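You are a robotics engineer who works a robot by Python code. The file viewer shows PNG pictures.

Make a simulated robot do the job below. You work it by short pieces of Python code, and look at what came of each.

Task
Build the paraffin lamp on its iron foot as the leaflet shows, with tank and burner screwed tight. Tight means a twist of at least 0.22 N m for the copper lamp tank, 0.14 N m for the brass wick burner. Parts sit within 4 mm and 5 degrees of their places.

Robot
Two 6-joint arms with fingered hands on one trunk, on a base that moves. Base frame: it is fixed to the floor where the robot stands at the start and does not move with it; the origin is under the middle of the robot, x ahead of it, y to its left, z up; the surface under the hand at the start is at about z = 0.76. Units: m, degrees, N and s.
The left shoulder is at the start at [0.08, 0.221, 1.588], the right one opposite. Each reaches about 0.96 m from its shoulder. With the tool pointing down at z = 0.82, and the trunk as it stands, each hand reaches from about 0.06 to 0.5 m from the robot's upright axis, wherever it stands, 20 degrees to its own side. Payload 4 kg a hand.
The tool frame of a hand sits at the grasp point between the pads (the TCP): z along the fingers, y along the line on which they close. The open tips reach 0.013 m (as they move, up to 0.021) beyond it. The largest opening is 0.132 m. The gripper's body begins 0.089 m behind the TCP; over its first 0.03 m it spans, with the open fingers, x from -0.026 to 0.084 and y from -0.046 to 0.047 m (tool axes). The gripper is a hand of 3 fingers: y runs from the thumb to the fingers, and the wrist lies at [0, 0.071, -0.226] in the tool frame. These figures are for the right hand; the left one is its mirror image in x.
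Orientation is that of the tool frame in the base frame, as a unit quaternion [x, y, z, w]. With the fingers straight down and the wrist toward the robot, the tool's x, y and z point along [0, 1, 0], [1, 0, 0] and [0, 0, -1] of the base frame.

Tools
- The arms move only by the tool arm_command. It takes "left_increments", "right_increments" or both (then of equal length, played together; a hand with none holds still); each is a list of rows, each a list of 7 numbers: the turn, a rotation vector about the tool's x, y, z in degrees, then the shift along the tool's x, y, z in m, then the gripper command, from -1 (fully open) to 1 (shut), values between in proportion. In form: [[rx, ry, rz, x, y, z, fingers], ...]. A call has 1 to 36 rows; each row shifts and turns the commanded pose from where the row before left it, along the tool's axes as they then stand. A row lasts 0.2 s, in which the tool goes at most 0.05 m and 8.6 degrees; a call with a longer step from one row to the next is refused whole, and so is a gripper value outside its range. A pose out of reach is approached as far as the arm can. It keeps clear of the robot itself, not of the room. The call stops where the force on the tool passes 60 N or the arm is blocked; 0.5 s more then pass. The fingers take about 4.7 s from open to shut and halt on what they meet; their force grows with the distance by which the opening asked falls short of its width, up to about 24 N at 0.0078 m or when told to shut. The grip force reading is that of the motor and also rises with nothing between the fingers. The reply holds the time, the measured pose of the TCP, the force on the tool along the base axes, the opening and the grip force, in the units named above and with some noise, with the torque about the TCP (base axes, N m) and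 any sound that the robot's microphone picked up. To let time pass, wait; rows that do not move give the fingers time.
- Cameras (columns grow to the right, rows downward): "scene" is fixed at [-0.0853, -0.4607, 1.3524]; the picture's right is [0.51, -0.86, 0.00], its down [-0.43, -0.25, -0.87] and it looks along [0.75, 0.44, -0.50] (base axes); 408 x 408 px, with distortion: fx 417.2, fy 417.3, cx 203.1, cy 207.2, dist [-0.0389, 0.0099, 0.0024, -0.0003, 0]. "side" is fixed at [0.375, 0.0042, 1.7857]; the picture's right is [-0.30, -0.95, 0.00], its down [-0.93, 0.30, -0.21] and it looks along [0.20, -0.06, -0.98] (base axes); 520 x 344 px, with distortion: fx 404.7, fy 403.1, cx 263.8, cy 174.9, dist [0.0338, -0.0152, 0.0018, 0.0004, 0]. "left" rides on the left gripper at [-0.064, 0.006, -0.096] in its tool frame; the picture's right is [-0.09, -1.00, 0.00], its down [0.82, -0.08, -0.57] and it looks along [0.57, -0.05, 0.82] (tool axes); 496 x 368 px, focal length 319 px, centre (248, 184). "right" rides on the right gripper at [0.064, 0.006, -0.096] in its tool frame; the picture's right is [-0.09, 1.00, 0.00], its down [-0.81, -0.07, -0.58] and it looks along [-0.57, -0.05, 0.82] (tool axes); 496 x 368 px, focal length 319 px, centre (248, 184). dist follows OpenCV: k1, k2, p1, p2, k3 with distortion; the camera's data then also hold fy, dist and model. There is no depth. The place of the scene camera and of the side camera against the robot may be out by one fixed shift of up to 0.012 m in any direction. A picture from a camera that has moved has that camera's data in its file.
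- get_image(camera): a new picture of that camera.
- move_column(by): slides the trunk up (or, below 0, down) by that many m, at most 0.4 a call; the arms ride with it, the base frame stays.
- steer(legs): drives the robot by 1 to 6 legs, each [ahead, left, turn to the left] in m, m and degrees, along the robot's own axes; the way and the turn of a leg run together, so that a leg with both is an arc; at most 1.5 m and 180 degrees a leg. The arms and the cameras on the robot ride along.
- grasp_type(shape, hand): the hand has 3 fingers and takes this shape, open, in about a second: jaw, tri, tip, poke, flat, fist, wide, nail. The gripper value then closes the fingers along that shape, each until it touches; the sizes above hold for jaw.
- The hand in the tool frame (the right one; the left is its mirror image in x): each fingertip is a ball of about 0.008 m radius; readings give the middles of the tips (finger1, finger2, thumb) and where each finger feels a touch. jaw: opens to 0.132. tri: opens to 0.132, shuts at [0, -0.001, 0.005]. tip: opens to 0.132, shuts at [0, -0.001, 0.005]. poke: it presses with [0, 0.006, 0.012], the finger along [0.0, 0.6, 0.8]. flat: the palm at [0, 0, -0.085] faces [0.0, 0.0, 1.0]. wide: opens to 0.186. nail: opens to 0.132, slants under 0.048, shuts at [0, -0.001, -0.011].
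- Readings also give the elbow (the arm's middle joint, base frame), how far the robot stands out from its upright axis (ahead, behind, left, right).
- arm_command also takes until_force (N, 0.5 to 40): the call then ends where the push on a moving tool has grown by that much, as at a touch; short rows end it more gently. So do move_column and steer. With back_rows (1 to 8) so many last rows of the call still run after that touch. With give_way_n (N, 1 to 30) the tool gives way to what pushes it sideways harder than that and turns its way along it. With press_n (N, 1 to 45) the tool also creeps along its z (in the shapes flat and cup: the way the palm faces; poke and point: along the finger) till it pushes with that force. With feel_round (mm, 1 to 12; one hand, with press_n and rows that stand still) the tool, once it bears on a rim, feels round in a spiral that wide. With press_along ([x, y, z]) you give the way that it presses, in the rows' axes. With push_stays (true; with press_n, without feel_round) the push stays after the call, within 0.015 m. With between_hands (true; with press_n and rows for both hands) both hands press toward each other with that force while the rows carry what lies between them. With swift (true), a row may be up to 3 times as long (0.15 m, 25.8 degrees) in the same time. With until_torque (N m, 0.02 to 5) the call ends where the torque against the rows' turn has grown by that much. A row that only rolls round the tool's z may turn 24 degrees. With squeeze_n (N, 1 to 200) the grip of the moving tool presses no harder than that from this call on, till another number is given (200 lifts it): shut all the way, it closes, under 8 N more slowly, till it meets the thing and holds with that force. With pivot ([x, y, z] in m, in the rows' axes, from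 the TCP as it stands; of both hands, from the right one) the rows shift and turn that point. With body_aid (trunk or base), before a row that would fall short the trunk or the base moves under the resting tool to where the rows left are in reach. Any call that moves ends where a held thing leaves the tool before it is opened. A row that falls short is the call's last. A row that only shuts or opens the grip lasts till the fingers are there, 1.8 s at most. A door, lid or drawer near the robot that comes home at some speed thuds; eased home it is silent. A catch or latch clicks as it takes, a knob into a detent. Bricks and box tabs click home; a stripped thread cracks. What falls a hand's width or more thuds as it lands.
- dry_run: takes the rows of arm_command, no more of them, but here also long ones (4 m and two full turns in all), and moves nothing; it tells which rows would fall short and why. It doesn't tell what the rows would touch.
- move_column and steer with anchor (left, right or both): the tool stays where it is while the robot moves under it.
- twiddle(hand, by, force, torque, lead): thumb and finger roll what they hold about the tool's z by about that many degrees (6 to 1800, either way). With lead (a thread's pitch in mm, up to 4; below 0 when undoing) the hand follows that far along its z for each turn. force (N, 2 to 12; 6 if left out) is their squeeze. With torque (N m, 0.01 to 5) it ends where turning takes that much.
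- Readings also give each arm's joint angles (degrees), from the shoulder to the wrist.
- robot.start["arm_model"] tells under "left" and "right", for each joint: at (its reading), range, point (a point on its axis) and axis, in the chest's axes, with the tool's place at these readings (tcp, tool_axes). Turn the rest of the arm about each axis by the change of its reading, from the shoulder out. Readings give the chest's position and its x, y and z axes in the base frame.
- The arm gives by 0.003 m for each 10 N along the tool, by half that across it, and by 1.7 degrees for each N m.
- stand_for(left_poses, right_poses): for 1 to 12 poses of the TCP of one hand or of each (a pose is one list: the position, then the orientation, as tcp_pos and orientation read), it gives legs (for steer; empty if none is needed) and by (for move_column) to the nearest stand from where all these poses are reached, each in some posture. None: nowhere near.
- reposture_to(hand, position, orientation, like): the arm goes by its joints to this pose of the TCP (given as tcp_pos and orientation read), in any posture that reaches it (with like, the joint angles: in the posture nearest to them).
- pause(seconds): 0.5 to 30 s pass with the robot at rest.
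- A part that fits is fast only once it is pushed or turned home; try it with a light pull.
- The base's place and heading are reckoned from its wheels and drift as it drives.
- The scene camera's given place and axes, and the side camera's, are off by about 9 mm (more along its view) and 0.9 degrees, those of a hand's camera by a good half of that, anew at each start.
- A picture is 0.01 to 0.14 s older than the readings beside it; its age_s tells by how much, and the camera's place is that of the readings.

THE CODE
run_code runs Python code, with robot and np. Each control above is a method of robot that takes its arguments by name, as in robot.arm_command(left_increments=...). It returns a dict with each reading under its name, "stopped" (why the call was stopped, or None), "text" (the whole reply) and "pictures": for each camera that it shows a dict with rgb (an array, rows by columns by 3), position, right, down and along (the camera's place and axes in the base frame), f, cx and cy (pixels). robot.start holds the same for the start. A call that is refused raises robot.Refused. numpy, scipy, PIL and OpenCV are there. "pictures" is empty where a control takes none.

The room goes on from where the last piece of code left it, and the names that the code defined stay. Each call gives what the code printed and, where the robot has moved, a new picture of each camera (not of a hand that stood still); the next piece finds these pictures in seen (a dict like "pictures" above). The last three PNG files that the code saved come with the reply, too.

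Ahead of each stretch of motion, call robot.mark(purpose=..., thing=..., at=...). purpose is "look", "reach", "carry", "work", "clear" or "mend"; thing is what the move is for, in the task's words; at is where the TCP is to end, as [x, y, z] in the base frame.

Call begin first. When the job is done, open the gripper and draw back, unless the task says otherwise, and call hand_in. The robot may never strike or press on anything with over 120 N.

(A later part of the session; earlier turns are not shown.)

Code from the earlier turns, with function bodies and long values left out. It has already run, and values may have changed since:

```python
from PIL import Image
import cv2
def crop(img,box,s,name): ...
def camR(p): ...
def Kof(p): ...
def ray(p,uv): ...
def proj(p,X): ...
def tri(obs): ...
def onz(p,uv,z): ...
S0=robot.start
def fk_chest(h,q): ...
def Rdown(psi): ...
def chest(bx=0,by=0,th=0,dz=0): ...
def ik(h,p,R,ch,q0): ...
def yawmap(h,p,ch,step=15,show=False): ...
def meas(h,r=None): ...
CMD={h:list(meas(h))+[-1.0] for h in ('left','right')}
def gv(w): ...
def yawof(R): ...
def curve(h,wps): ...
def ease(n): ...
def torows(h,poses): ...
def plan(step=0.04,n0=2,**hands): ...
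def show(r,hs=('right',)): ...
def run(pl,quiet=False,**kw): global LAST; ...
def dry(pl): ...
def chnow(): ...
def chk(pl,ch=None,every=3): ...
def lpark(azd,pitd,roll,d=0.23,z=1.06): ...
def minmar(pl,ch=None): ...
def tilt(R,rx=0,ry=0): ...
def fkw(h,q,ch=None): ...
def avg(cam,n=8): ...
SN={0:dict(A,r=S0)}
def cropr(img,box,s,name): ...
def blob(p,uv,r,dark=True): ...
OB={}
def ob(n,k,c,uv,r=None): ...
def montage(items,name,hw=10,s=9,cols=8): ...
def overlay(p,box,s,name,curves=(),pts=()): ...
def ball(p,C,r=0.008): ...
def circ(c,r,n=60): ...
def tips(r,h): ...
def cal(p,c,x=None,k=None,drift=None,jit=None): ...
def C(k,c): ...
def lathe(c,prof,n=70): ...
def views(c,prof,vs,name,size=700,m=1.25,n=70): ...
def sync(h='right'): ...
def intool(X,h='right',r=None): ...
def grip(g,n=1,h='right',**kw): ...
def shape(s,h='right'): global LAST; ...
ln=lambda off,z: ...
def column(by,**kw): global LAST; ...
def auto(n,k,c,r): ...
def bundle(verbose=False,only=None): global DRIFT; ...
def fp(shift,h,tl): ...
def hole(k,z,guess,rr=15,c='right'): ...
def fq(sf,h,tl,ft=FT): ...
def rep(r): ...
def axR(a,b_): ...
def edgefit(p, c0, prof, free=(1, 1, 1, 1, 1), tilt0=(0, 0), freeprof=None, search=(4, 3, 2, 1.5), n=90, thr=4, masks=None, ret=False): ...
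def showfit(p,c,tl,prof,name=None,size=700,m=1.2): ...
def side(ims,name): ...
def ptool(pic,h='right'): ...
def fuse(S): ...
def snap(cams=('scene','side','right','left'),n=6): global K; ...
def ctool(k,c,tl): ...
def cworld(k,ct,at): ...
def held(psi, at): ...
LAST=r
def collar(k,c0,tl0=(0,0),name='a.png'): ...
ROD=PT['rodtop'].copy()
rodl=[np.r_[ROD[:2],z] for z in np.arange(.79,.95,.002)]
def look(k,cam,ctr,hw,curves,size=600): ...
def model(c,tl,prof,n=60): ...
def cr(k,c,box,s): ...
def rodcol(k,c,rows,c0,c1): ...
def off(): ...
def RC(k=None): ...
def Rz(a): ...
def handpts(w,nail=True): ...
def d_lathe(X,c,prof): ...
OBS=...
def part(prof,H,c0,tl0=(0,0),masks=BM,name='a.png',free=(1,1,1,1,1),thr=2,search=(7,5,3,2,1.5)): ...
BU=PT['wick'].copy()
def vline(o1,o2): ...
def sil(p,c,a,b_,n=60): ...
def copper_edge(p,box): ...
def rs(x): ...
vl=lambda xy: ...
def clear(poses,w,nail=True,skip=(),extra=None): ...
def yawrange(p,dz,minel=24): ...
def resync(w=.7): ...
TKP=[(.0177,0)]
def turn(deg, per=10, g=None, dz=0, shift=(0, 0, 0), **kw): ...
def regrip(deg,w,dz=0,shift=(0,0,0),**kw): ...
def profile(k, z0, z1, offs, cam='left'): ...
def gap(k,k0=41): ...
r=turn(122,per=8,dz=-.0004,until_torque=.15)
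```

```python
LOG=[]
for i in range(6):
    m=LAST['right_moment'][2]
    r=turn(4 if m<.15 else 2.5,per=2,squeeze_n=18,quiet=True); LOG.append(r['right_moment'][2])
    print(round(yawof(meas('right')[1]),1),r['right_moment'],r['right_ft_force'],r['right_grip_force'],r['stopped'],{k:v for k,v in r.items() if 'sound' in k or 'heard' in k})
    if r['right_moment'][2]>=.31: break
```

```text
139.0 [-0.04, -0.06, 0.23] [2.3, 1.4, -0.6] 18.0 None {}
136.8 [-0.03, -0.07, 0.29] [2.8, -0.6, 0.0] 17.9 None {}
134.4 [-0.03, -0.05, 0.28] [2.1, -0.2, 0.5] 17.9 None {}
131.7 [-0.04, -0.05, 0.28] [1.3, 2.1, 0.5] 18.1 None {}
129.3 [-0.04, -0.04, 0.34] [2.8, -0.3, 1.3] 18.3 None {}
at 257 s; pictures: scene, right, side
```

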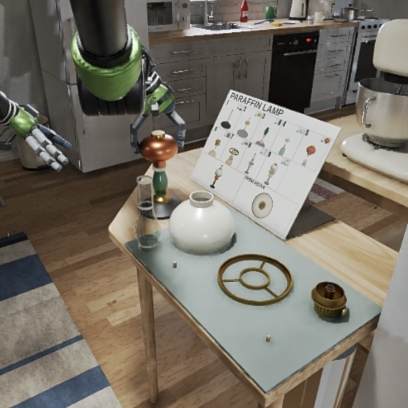

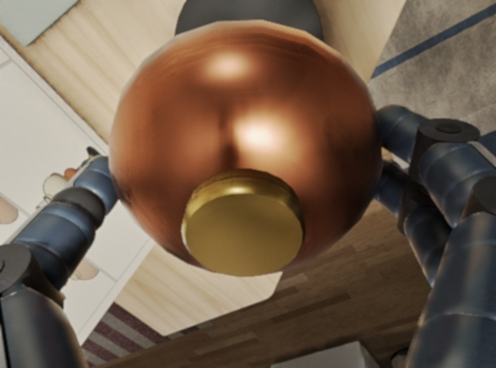

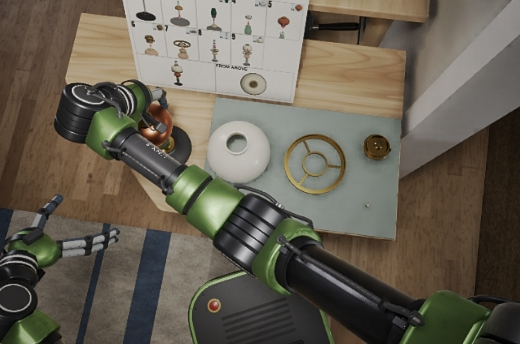

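```python
for i in range(2):
    r=turn(2.5,per=2,quiet=True); LOG.append(r['right_moment'][2])
    print(round(yawof(meas('right')[1]),1),r['right_moment'],r['right_ft_force'],r['right_grip_force'],r['stopped'],[k for k in r if k not in S0])
    if r['right_moment'][2]>=.37: break
s=snap(); print(gap(K),r['right_fingertips'])
ob('wick',38,'right',blob(SN[38]['right'],(237,290.3),5,False)); 
side([cr(k,'right',(100,0,400,290),2.2) for k in (50,K)],'a.png')
BUP=[(.023,.7675),(.023,.797),(.0335,.799),(.0335,.802),(.0265,.802),(.0265,.815),(.008,.8217)]
views(BU,BUP,[(38,'right'),(39,'right'),(0,'right')],'c.png',640,1.3,60)
```

```text
126.7 [-0.03, -0.07, 0.39] [2.1, 2.1, -0.5] 17.7 None ['right_touch', "right joints allow a turn about the tool's z of"]
snap 51 pos [0.7351 0.1509 0.9473] meas-cmd mm [ 0.2  0.2 -0.2] [ 0.11 -0.2   0.83]
5.4 [[0.0114, 0.0555, 0.0059], [-0.0122, 0.0539, 0.0049], [0.0008, -0.0558, 0.0039]]
at 258 s; pictures: scene, side, a.png, c.png
```

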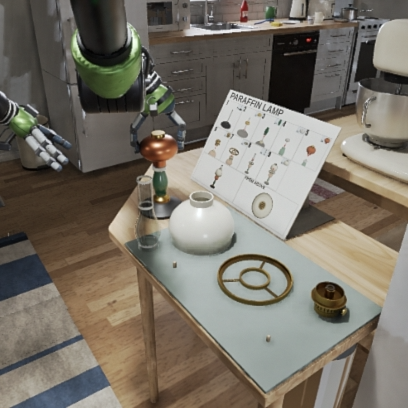

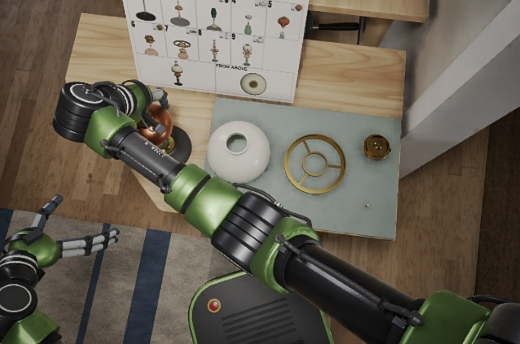

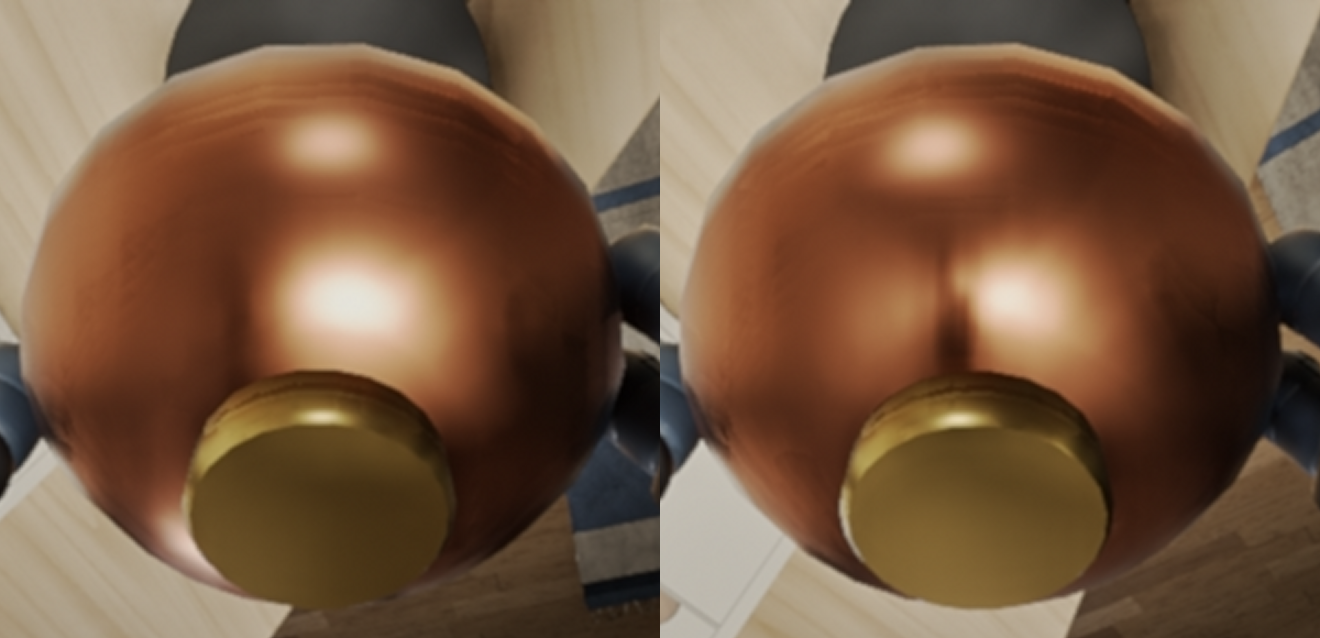

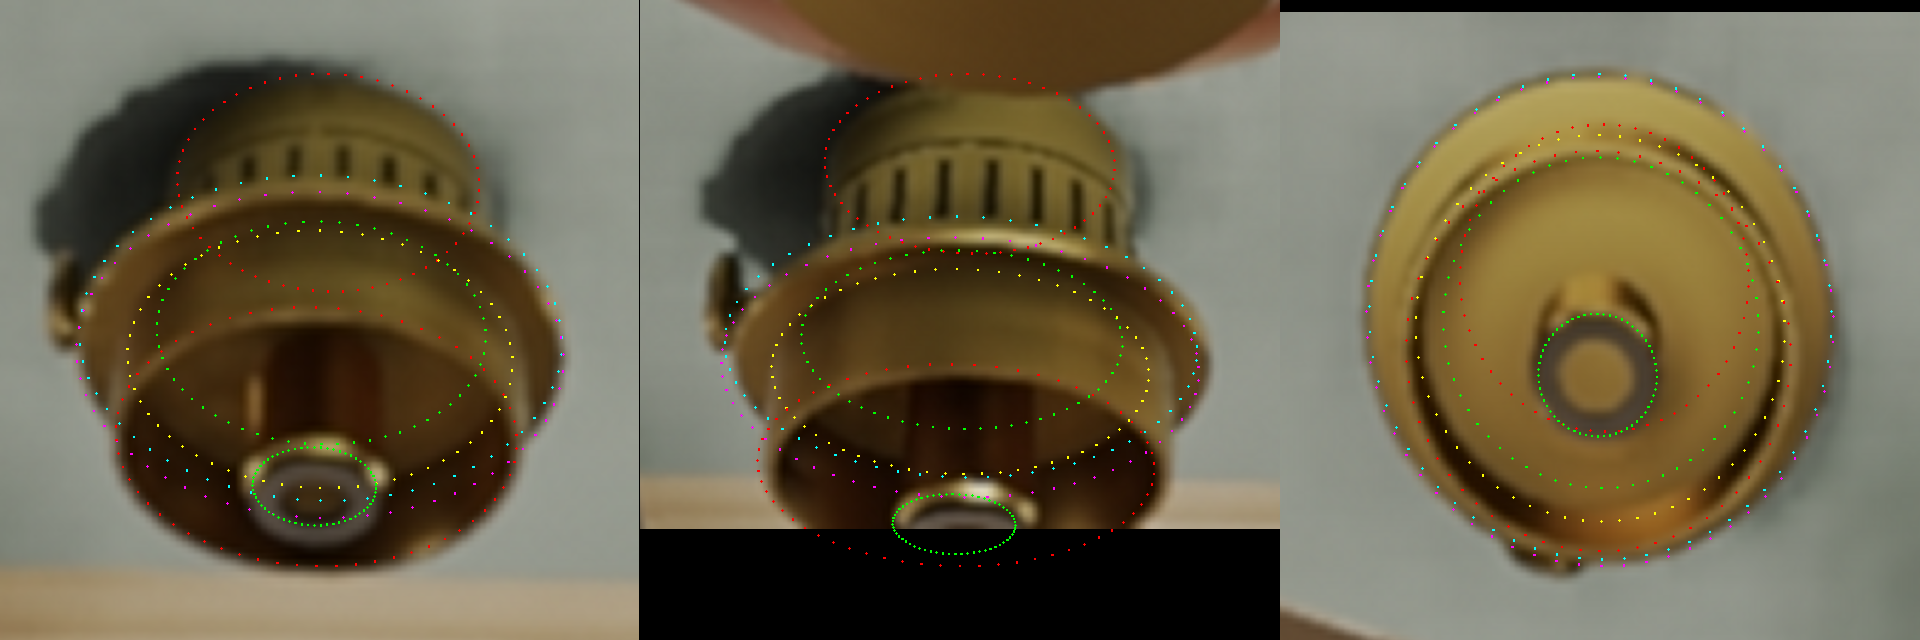

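```python
del OB[('wick',38,'right')]
robot.mark(purpose='clear',thing='copper lamp tank',at=[0.735,0.151,1.03])
r=grip(gv(.112),1); sync()
r=column(0.08)
OBS.pop('tank'); OBS['lamp']=(np.array([.7348,.1515]),[(.062,.763),(.062,.771),(.024,.8),(.022,.85),(.02,.91),(.043,.922),(.051,.942),(.043,.962),(.018,.975),(.018,.982)])
p,R,_=CMD['right']; psi=115
wp=[((.715,.115,1.04),125,gv(.1)),((.62,-.13,.985),120,gv(.075)),((BU[0]+.003,BU[1]+.025,.895),psi,gv(.066)),((BU[0],BU[1],.855),psi,gv(.066))]
pl2=plan(right=wp+[((BU[0],BU[1],.817),psi)]); dry(pl2); print(minmar(pl2),clear(pl2[0]['right'],.068,False,skip=('burner',)))
```

```text
right pos [0.7347 0.1509 0.9477] yaw 126.1 z [ 0.0069 -0.0019 -1.    ] w 0.1114 grip 0.2 F [-0.2, -0.2, 0.3] M [-0.02, 0.01, 0.01]
t 259.2 stopped None {'left_mean force': [-0.05, 0.19, -0.05], 'right_mean force': [0.56, 0.79, -0.47], "right joints allow a turn about the tool's z of": [60.0, -70.0]}
right pos [0.7343 0.1517 1.0277] yaw 126.1 z [ 0.0069 -0.0019 -1.    ] w 0.1113 grip 0.1 F [-0.2, 1.0, 0.0] M [-0.02, 0.03, -0.02]
left pos [0.5761 0.3267 1.0242] yaw -139.1 z [ 0.4142 -0.573  -0.7072] w 0.1319 grip 0.1 F [0.0, -0.4, 0.6] M [0.03, 0.02, -0.03]
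t 260.7 stopped None {}
[0.1388, 0.0616, 1.5562]
every row is in reach
right fingertips at the last pose, as now bent (base frame): [[0.531, -0.306, 0.812], [0.553, -0.296, 0.812], [0.597, -0.418, 0.813]]
[('right', 22, np.float64(15.6), np.float64(0.0), array([  25.,   -1.,    0.,   74.,  -35.,  -46., -122.]))] {'shade': 101, 'chim': 82, 'lamp': 38, 'leaflet': 78, 'wall': 21}
at 261 s; pictures: scene, right, left, side
```

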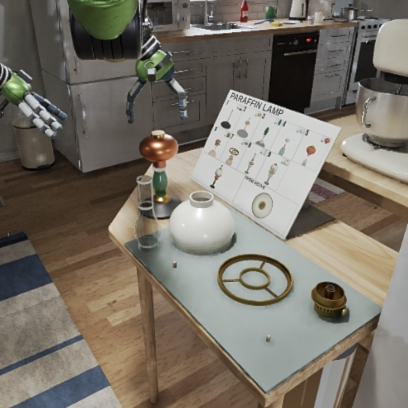

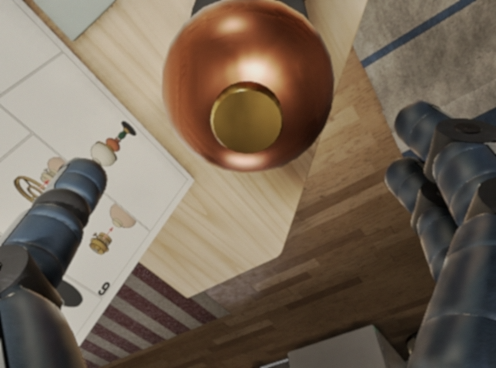

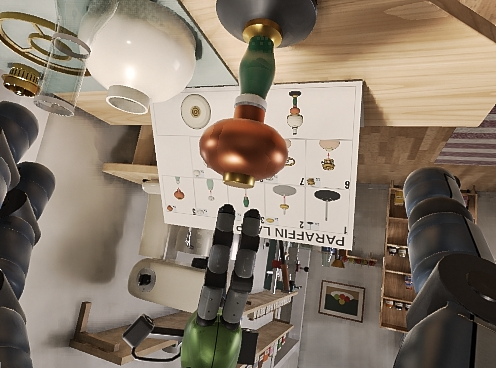

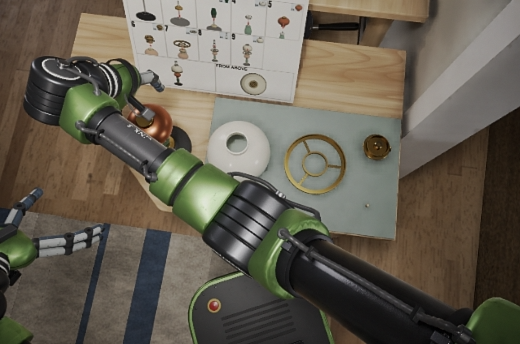

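```python
s=snap(('left','right')); KL=K
psi=130
wp=[((.715,.115,1.04),126,gv(.1)),((.62,-.13,.985),128,gv(.075)),((BU[0]+.003,BU[1]+.025,.895),psi,gv(.066)),((BU[0],BU[1],.855),psi,gv(.066))]
pl2=plan(right=wp+[((BU[0],BU[1],.817),psi)]); t_=robot.dry_run(right_increments=pl2[1]['right'])['text']; print(t_,minmar(pl2),clear(pl2[0]['right'],.068,False,skip=('burner',)))
assert t_.startswith('every')
robot.mark(purpose='reach',thing='brass wick burner',at=[float(BU[0]),float(BU[1]),0.817])
r=run(plan(right=wp))
s=snap()
uv=proj(RC(),BU+[0,0,.001])[0]; print(uv)
BP2=[(.005,0),(.008,0),(.0268,-.0065),(.0338,-.020)]
o=edgefit(RC(),BU+[0,0,.001],BP2,free=(1,1,0,0,0),search=(9,6,4,3)); o=edgefit(RC(),o[0],BP2,free=(1,1,0,0,0),freeprof=[(1,0),(1,0),(1,1),(1,1)],search=(2.5,2,1.5)); print(o)
side([showfit(RC(),o[0],(0,0),o[2],size=800),cr(K,'right',(100,40,400,280),3)],'a.png')
```

```text
snap 52 pos [0.7349 0.1509 1.0273] meas-cmd mm [ 0.2 -0.  -0.4] [ 0.09 -0.08 -0.06]
every row is in reach
right fingertips at the last pose, as now bent (base frame): [[0.519, -0.317, 0.812], [0.537, -0.302, 0.812], [0.611, -0.408, 0.813]] [('right', 22, np.float64(17.0), np.float64(0.0), array([  28.,   -2.,    0.,   76.,  -24.,  -38., -144.]))] {'shade': 103, 'chim': 82, 'lamp': 38, 'leaflet': 73, 'wall': 35}
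right pos [ 0.5689 -0.36    0.8539] yaw 129.8 z [-0.0026  0.0012 -1.    ] w 0.0665 grip 0.0 F [0.8, 0.5, 0.6] M [-0.02, -0.01, 0.03]
t 265.0 stopped None {"right joints allow a turn about the tool's z of": [330.0, -10.0]}
snap 53 pos [ 0.5694 -0.3597  0.8548] meas-cmd mm [ 0.7 -0.5 -0.2] [ 0.11  0.11 -0.25]
[247.385  134.6295]
(array([ 0.5703, -0.3602,  0.8227]), array([0., 0.]), array([[ 0.0047,  0.    ],
       [ 0.0082,  0.    ],
       [ 0.0258, -0.0069],
       [ 0.033 , -0.0202]]), (318, 0.21))
at 265 s; pictures: scene, right, side, a.png
```

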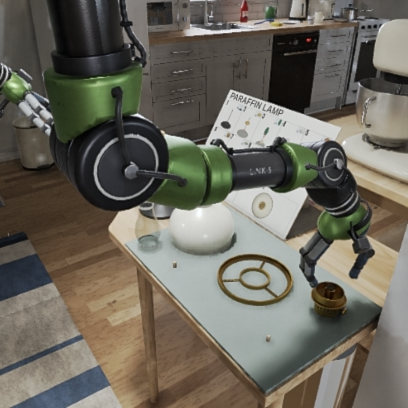

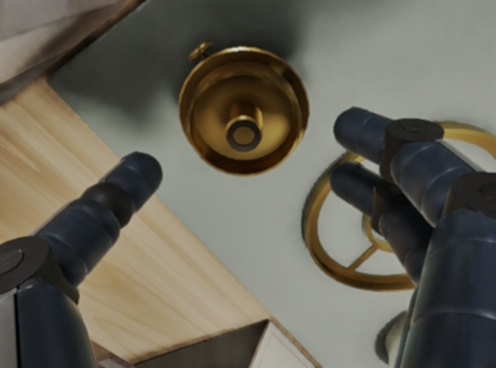

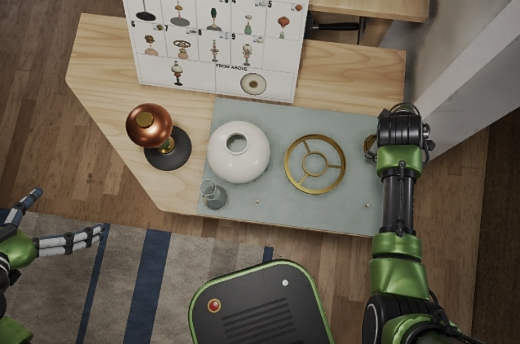

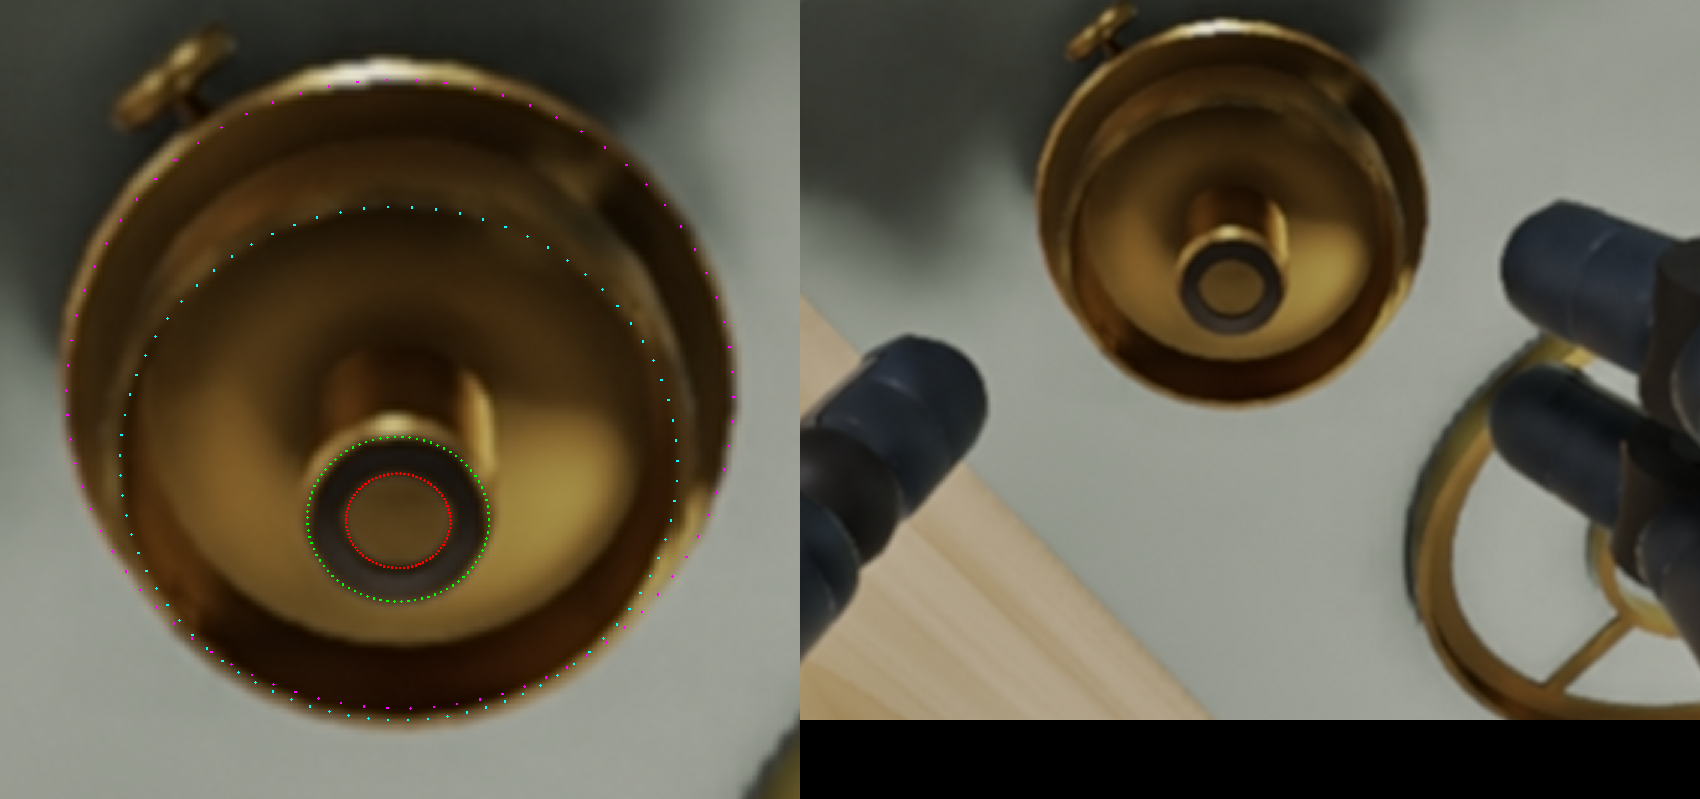

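```python
BP2=[(.0047,0),(.0082,0),(.0258,-.0069),(.033,-.0202)]
obs=[(RC(),proj(RC(),o[0])[0])]
for k in (38,0):
    oo=edgefit(C(k,'right'),o[0],BP2,free=(1,1,0,0,0),search=(5,3,2,1.5)); obs.append((C(k,'right'),proj(C(k,'right'),oo[0])[0])); print(k,oo[0],oo[3])
BW,e=tri(obs); print(BW,e)
zt=(BW[2]+o[0][2])/2; BW=onz(RC(),obs[0][1],zt); print(BW)
Rb=tilt(Rdown(130),-.7); t=np.r_[BW[:2],zt-.0202+.0102+.0045]-off()*.7-Rb@np.array([-.0005,.0008,0])
r=run(plan(step=.012,right=[(t+[0,0,.015],Rb,gv(.063)),(t,Rb,gv(.061))]))
r=grip(1,2,squeeze_n=14); print(r['right_fingertips'],tips(r,'right'))
s=snap(('right','scene')); c,tl=part(BP2,.0202,BW,masks=None)
```

```text
38 [ 0.5707 -0.3599  0.8227] (301, 0.31)
0 [ 0.5686 -0.359   0.8227] (319, 0.2)
[ 0.5694 -0.3595  0.8235] [0.001, 0.0003, 0.001]
[ 0.5701 -0.3603  0.8231]
right pos [ 0.5701 -0.3596  0.8174] yaw 129.8 z [-0.0072  0.008  -0.9999] w 0.0613 grip 0.0 F [-0.4, 0.4, 0.1] M [0.0, 0.02, 0.0]
t 267.5 stopped None {"right joints allow a turn about the tool's z of": [330.0, -10.0]}
right pos [ 0.5702 -0.3594  0.8174] yaw 129.8 z [-0.0053  0.0087 -0.9999] w 0.0483 grip 14.0 F [0.0, 0.1, -0.8] M [0.0, -0.01, -0.01]
t 268.8 stopped None {'left_mean force': [-0.2, -0.13, 0.12], 'right_mean force': [0.22, -0.02, 0.06], 'right_touch': [[0.0102, 0.0272, 0.0054], [-0.0099, 0.0264, 0.0054], [-0.0008, -0.0262, 0.0035]], "right joints allow a turn about the tool's z of": [330.0, -10.0]}
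[[0.0117, 0.0321, 0.0056], [-0.0121, 0.0317, 0.0056], [-0.0002, -0.0316, 0.004]] [[ 0.5406 -0.3422  0.8121]
 [ 0.5592 -0.3272  0.8121]
 [ 0.5905 -0.3835  0.8131]]
snap 54 pos [ 0.5708 -0.3599  0.8172] meas-cmd mm [ 1.   1.  -0.6] [-0.03 -0.16 -0.25]
bottom [ 0.5693 -0.3589  0.8042] axis [-0.031  -0.006   0.9995] (289, 0.32) tips r,h [(32.2, 8.5), (32.5, 7.9), (33.4, 8.2)]
at 269 s; pictures: scene, right, side, a.png
```

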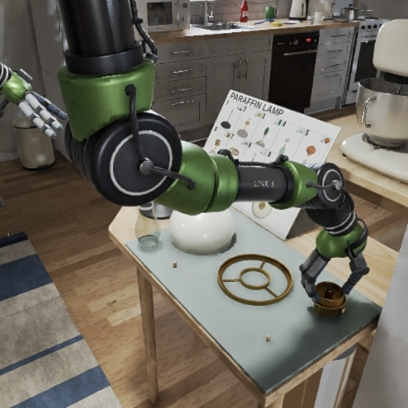

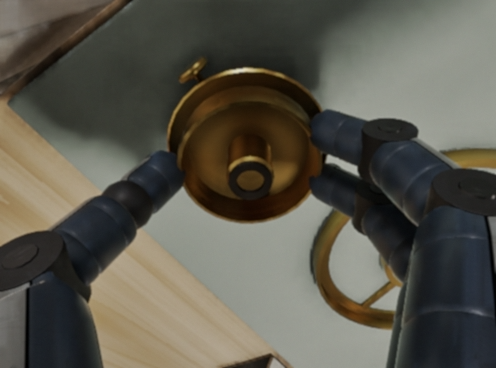

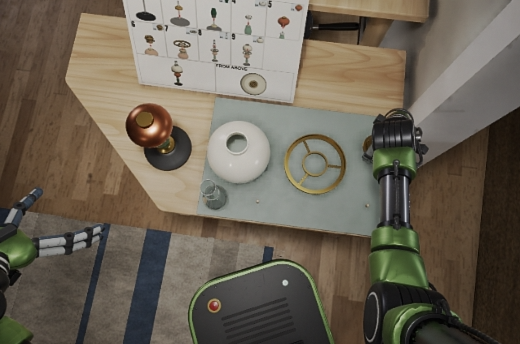

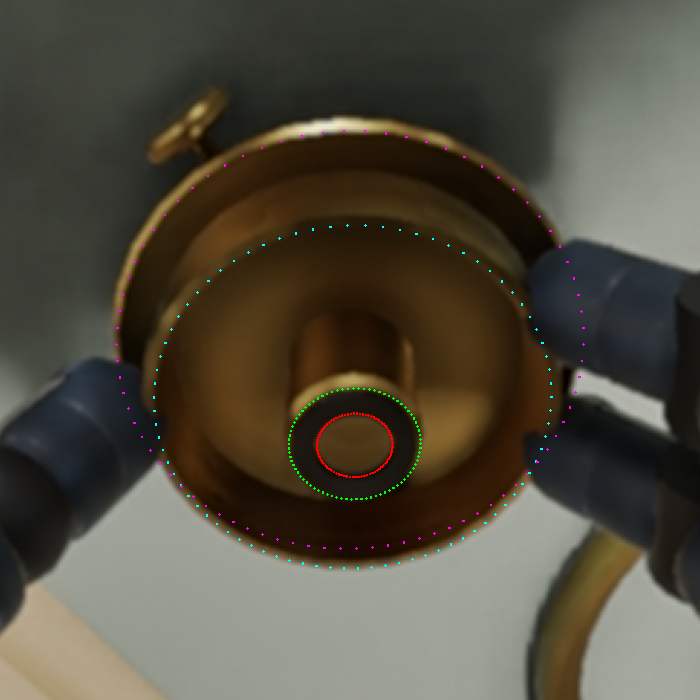

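```python
c,tl=part(BP2,.0558,BW,masks=None,free=(1,1,0,0,0),name=None); ct,at=ctool(K,c,(0,0)); cb=ct-at*.0558; print(ct,at,cb); KB=K
oo=edgefit(RC(KL),[.7348,.1512,.9817],TKP,free=(1,1,0,0,0),search=(5,3,2)); print('neck',oo[0],oo[3])
NECK=np.array([.7348,.1516,.9817])
robot.mark(purpose='carry',thing='brass wick burner',at=[.7348,.1516,1.025])
p,R,_=CMD['right']; Rh=held(196,at); T=NECK-Rh@cb-[.0005,0,0]
save=list(CMD['right']); CMD['right'][0]=p+[0,0,.025]
pl=plan(step=.04,right=[((.575,-.31,.915),130),((.64,-.10,1.04),150),((.72,.115,1.068),187),(T+[0,0,.022],Rh),(T+[0,0,.006],Rh)]); print(minmar(pl),clear(pl[0]['right'],.05,False,skip=('burner',),extra=[[0,0,.015,.04]]))
CMD['right']=save
r=run(plan(step=.01,right=[(p+[0,0,.025],R)])); dry(pl)
s=snap(('right',),2); u0=blob(SN[KB]['right'],(250,181),10,False); u1=blob(s['right'],u0,10,False); print(u0,u1)
```

```text
bottom [ 0.5692 -0.3588  0.7673] axis [0. 0. 1.] (276, 0.38) tips r,h [(32.3, 44.6), (32.4, 44.6), (33.4, 45.6)]
[ 0.0005  0.0019 -0.0059] [-0.0018  0.01   -0.9999] [0.0006 0.0014 0.0499]
neck [0.7356 0.1509 0.9817] (89, 0.36)
[('right', 22, np.float64(9.2), np.float64(0.0), array([ -32.,   24.,    0.,   78.,  -12.,  -65., -163.]))] {'shade': 112, 'chim': 108, 'lamp': 1, 'leaflet': 88, 'wall': 40}
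right pos [ 0.5709 -0.3602  0.8434] yaw 129.8 z [-0.0053  0.0087 -0.9999] w 0.0483 grip 13.8 F [-0.3, -0.3, -1.4] M [-0.03, 0.02, 0.01]
t 270.0 stopped None {'right_touch': [[0.01, 0.0278, 0.0051], [-0.01, 0.0269, 0.0052], [0.0001, -0.0258, 0.0035]], "right joints allow a turn about the tool's z of": [330.0, -10.0]}
every row is in reach
right fingertips at the last pose, as now bent (base frame): [[0.709, 0.133, 1.032], [0.703, 0.156, 1.032], [0.768, 0.162, 1.033]]
snap 55 pos [ 0.571  -0.36    0.8429] meas-cmd mm [1.2 0.9 0.2] [ 0.04 -0.2  -0.16]
[249.7721 175.2701] [245.395  177.0282]
at 270 s; pictures: scene, right, side
```

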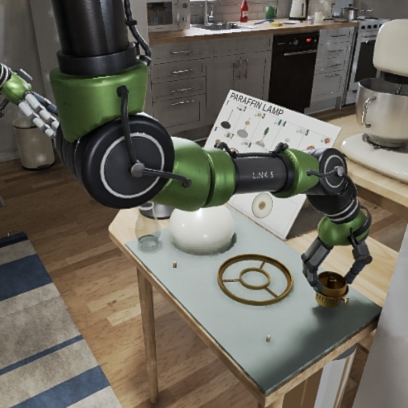

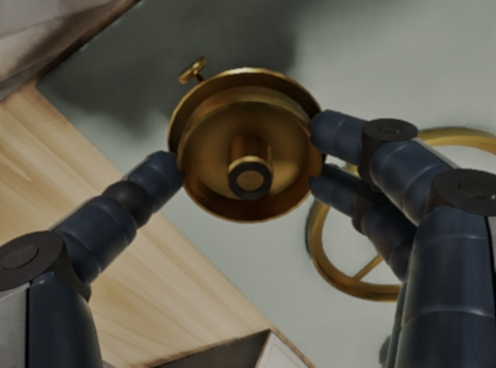

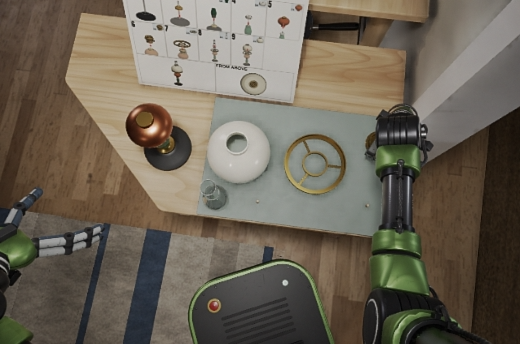

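```python
r=run(pl)
s=snap(); c0,tl0=cworld(K,ct,at); c,tl=part(BP2,.0558,c0,tl0,masks=None,free=(1,1,0,0,0),name=None); print(c0,c)
BMD=[(.027,-.0069),(.0335,-.0202),(.0228,-.0558)]
axl=[np.r_[ROD[:2],z] for z in np.arange(.79,1.3,.003)]
side([look(K,'left',NECK+[0,0,.012],.055,[axl]+model(c,tl,BMD),650),look(K,'scene',NECK+[0,0,.008],.07,[axl]+model(c,tl,BMD),650),overlay(RC(),(110,0,390,280),2.32,None,model(c,tl,BMD)+[sil(RC(),NECK-[0,0,.0397],.0505,.033,90)])],'a.png')
```

```text
right pos [0.7371 0.1553 1.0377] yaw -164.2 z [-0.0072  0.0004 -1.    ] w 0.0483 grip 13.3 F [0.5, 0.3, -0.2] M [0.0, 0.03, 0.01]
t 275.4 stopped None {'right_touch': [[0.0103, 0.0276, 0.0057], [-0.0099, 0.0267, 0.0047], [0.0001, -0.0262, 0.0046]], "right joints allow a turn about the tool's z of": [130.0, 0.0]}
snap 56 pos [0.7378 0.1542 1.0382] meas-cmd mm [1.8 1.6 0.6] [ 0.13 -0.17 -0.14]
bottom [0.7363 0.1535 0.9883] axis [-0.0029 -0.0022  1.    ] (258, 0.5) tips r,h [(32.4, 44.6), (32.5, 44.6), (33.3, 45.6)]
[0.7361 0.1532 1.0441] [0.7362 0.1533 1.0441]
at 275 s; pictures: scene, right, side, a.png
```

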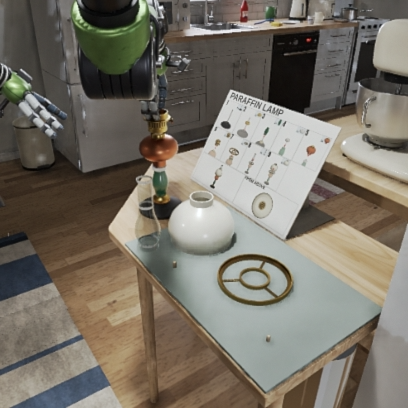

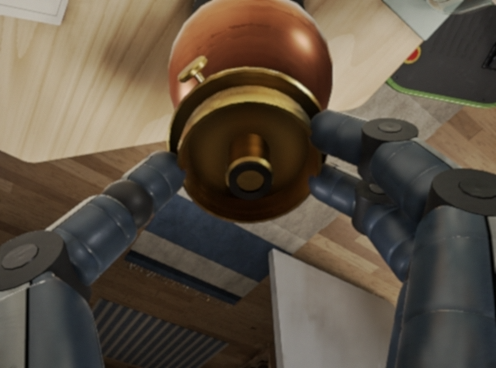

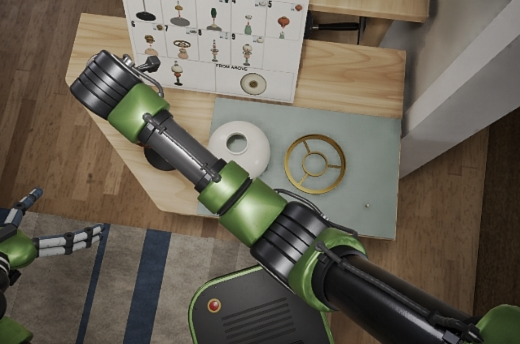

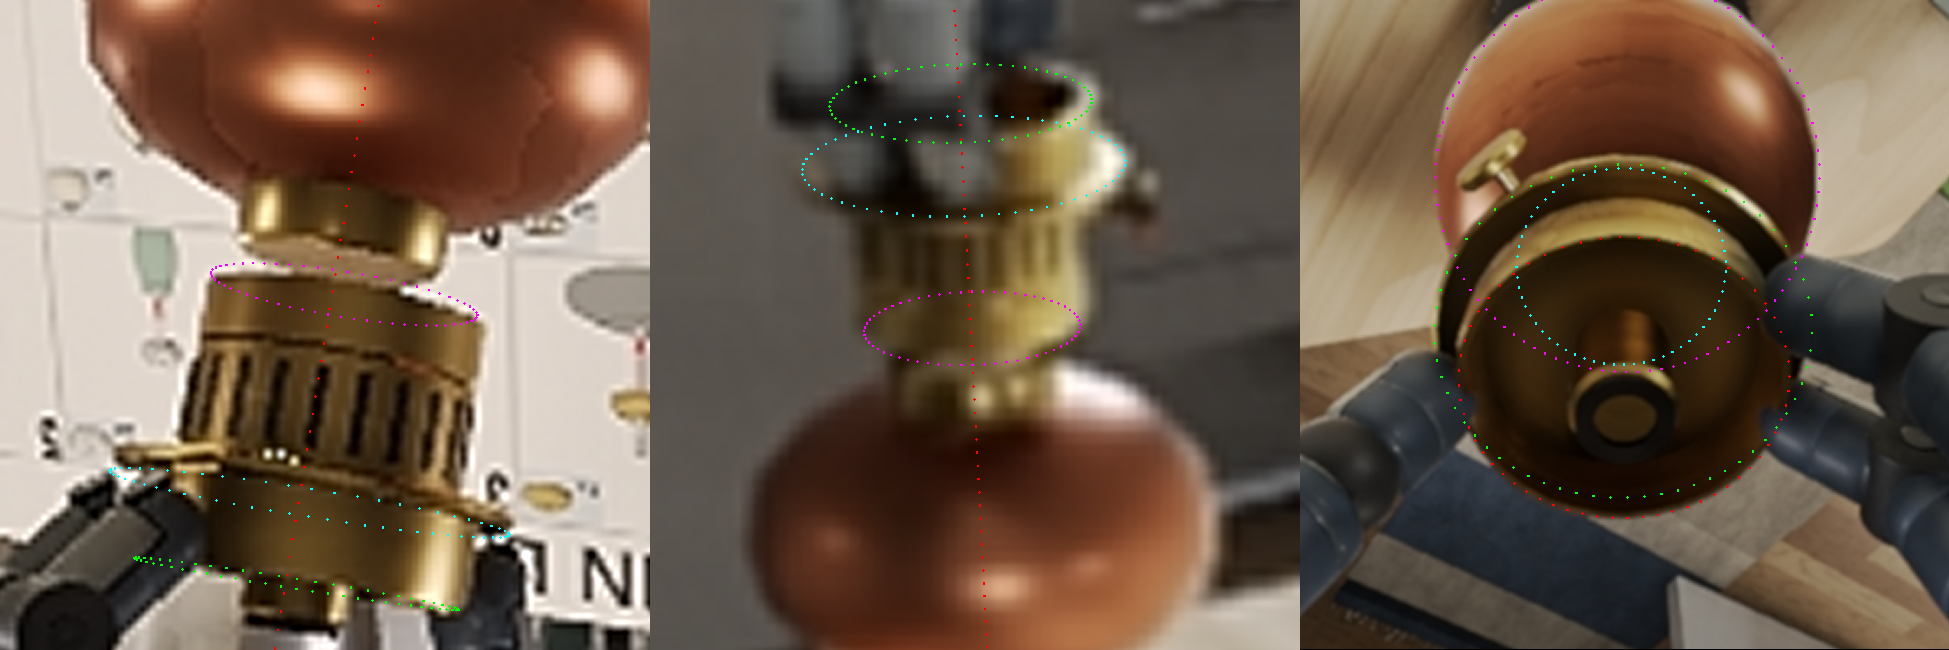

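```python
p,R,_=CMD['right']; Bc=p+R@cb+[-.0014,-.0012,0]; R2=axR(*(-tl*.6))@R
r=run(plan(step=.002,right=[(Bc+[0,0,-.002]-R2@cb,R2),(Bc+[0,0,-.006]-R2@cb,R2),(Bc+[0,0,-.02]-R2@cb,R2)]),until_force=4)
s=snap(('left','right','scene')); KB0=K; c0,tl0=cworld(K,ct,at); c,tl=part(BP2,.0558,c0,tl0,masks=None,free=(1,1,0,0,0),name=None)
side([look(K,'left',NECK+[0,0,.006],.05,[axl],650),look(K,'scene',NECK+[0,0,.008],.07,[axl],650),cr(K,'right',(110,0,390,280),2.32)],'b.png')
```

```text
right pos [0.7352 0.1521 1.0271] yaw -164.1 z [-0.014  -0.002  -0.9999] w 0.0484 grip 14.0 F [0.3, -1.3, -0.4] M [0.01, -0.01, 0.0]
t 278.6 stopped stopped in row 14 (right hand): the force on the tool changed by as much as was asked; the commanded pose now lies on the row's line, as far along as the tool got {'right_touch': [[0.0098, 0.0261, 0.0054], [-0.0096, 0.0256, 0.0048], [0.0001, -0.027, 0.0038]], "right joints allow a turn about the tool's z of": [120.0, 0.0], 'stopped in row 14 (right hand)': "the force on the tool changed by as much as was asked; the commanded pose now lies on the row's line, as far along as the tool got"}
snap 57 pos [0.7355 0.1523 1.0264] meas-cmd mm [ 0.3  0.2 -0.7] [ 0.05  0.05 -0.08]
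bottom [0.7344 0.1515 0.9765] axis [0.0047 0.     1.    ] (256, 0.46) tips r,h [(33.0, 44.6), (33.2, 44.6), (33.7, 46.3)]
at 279 s; pictures: scene, right, side, b.png
```

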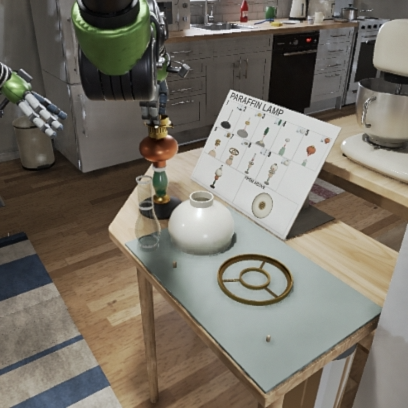

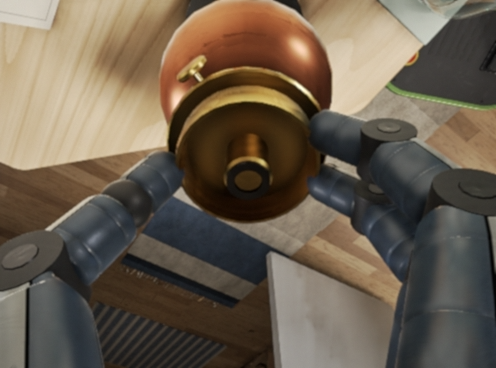

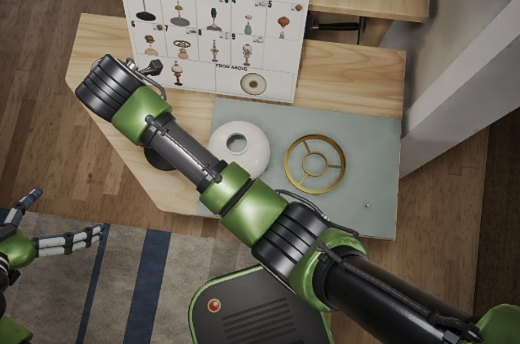

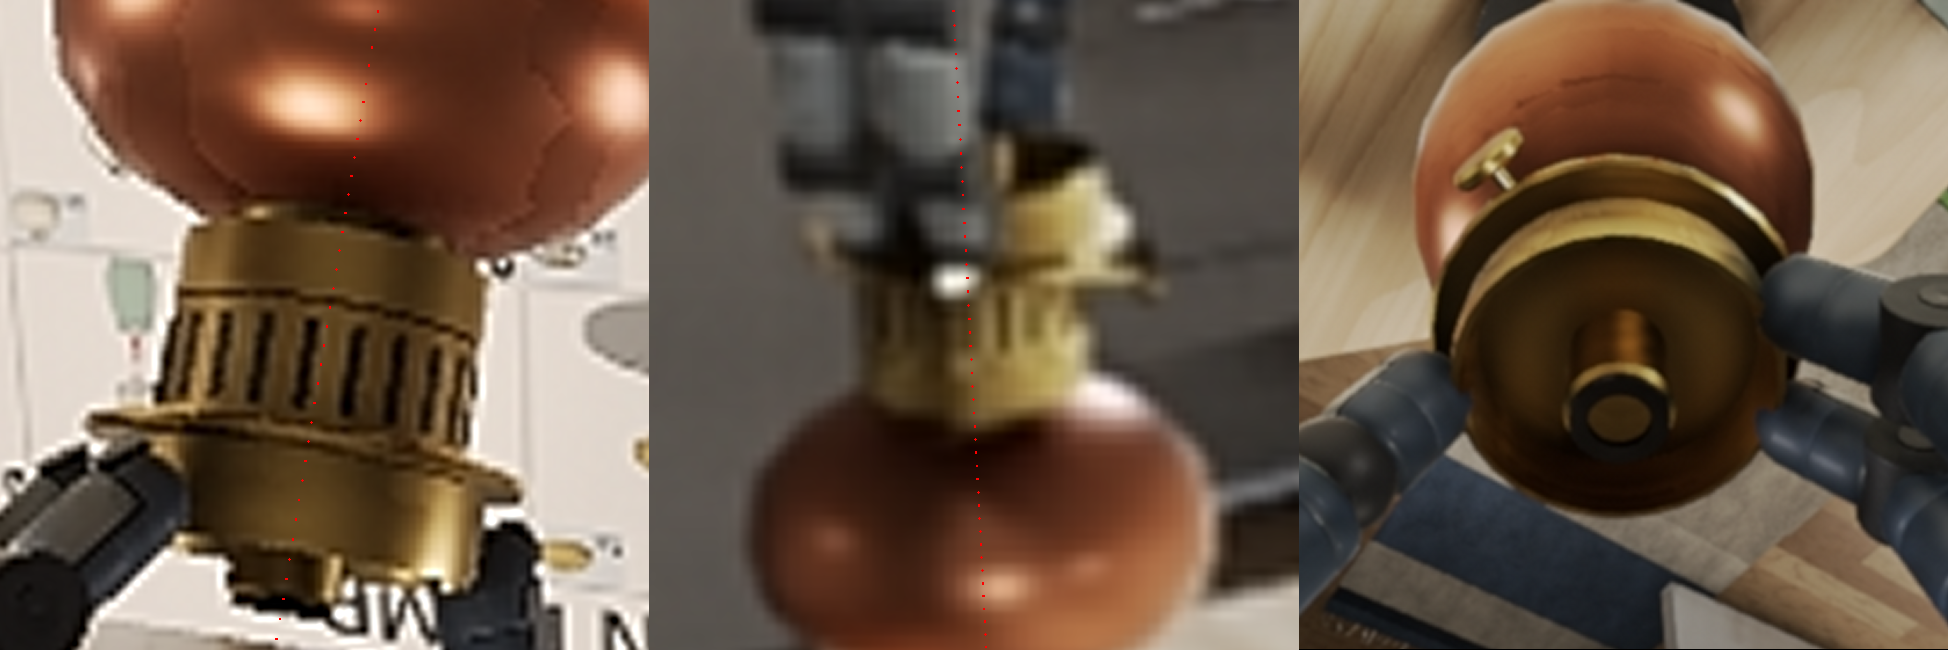

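```python
AX=np.array([.0002,.001,0])
def turnv(deg,per=8,**kw):
    p,R,g=CMD['right']; a0=p+R@AX; n=max(2,int(np.ceil(abs(deg)/per))+1); v=np.ones(n); v[0]=v[-1]=.5
    ps=[(a0-Rz(-deg*u)@R@AX,Rz(-deg*u)@R,g) for u in np.cumsum(v)/v.sum()]
    return run(({'right':ps},{'right':torows('right',ps)}),**kw)
def gap2(k,k0):
    offs=np.arange(-.056,.056,.0004); a=profile(k0,.915,1.02,offs).astype(np.float32); b_=profile(k,.915,1.02,offs).astype(np.float32); o=[]
    for r0,r1,c0 in ((60,200,45),(620,960,5)):
        m=cv2.matchTemplate(b_,a[r0:r1,c0:-c0],cv2.TM_CCOEFF_NORMED); y,x=np.unravel_index(m.argmax(),m.shape); o.append(y-r0)
    return round((o[0]-o[1])*.1,2)
robot.mark(purpose='work',thing='brass wick burner',at=[.7348,.1516,1.022])
r=turnv(120,press_n=2.5,until_torque=.11)
s=snap(('left','right')); print(gap2(K,KB0))
side([look(K,'left',NECK+[0,0,.006],.05,[axl],650),cr(K,'right',(110,0,390,280),2.32)],'a.png')
```

```text
right pos [0.7339 0.1513 1.0243] yaw 76.1 z [ 0.0114  0.0107 -0.9999] w 0.0485 grip 13.4 F [-0.5, -1.5, -0.2] M [-0.05, 0.0, 0.05]
t 282.4 stopped None {'right_touch': [[0.0104, 0.0258, 0.0054], [-0.0104, 0.0258, 0.0048], [-0.0015, -0.0267, 0.0038]], "right joints allow a turn about the tool's z of": [10.0, -120.0]}
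snap 58 pos [0.7344 0.1509 1.0247] meas-cmd mm [ 0.5 -0.4  0.4] [-0.    0.02  0.01]
1.0
at 282 s; pictures: scene, right, side, a.png
```

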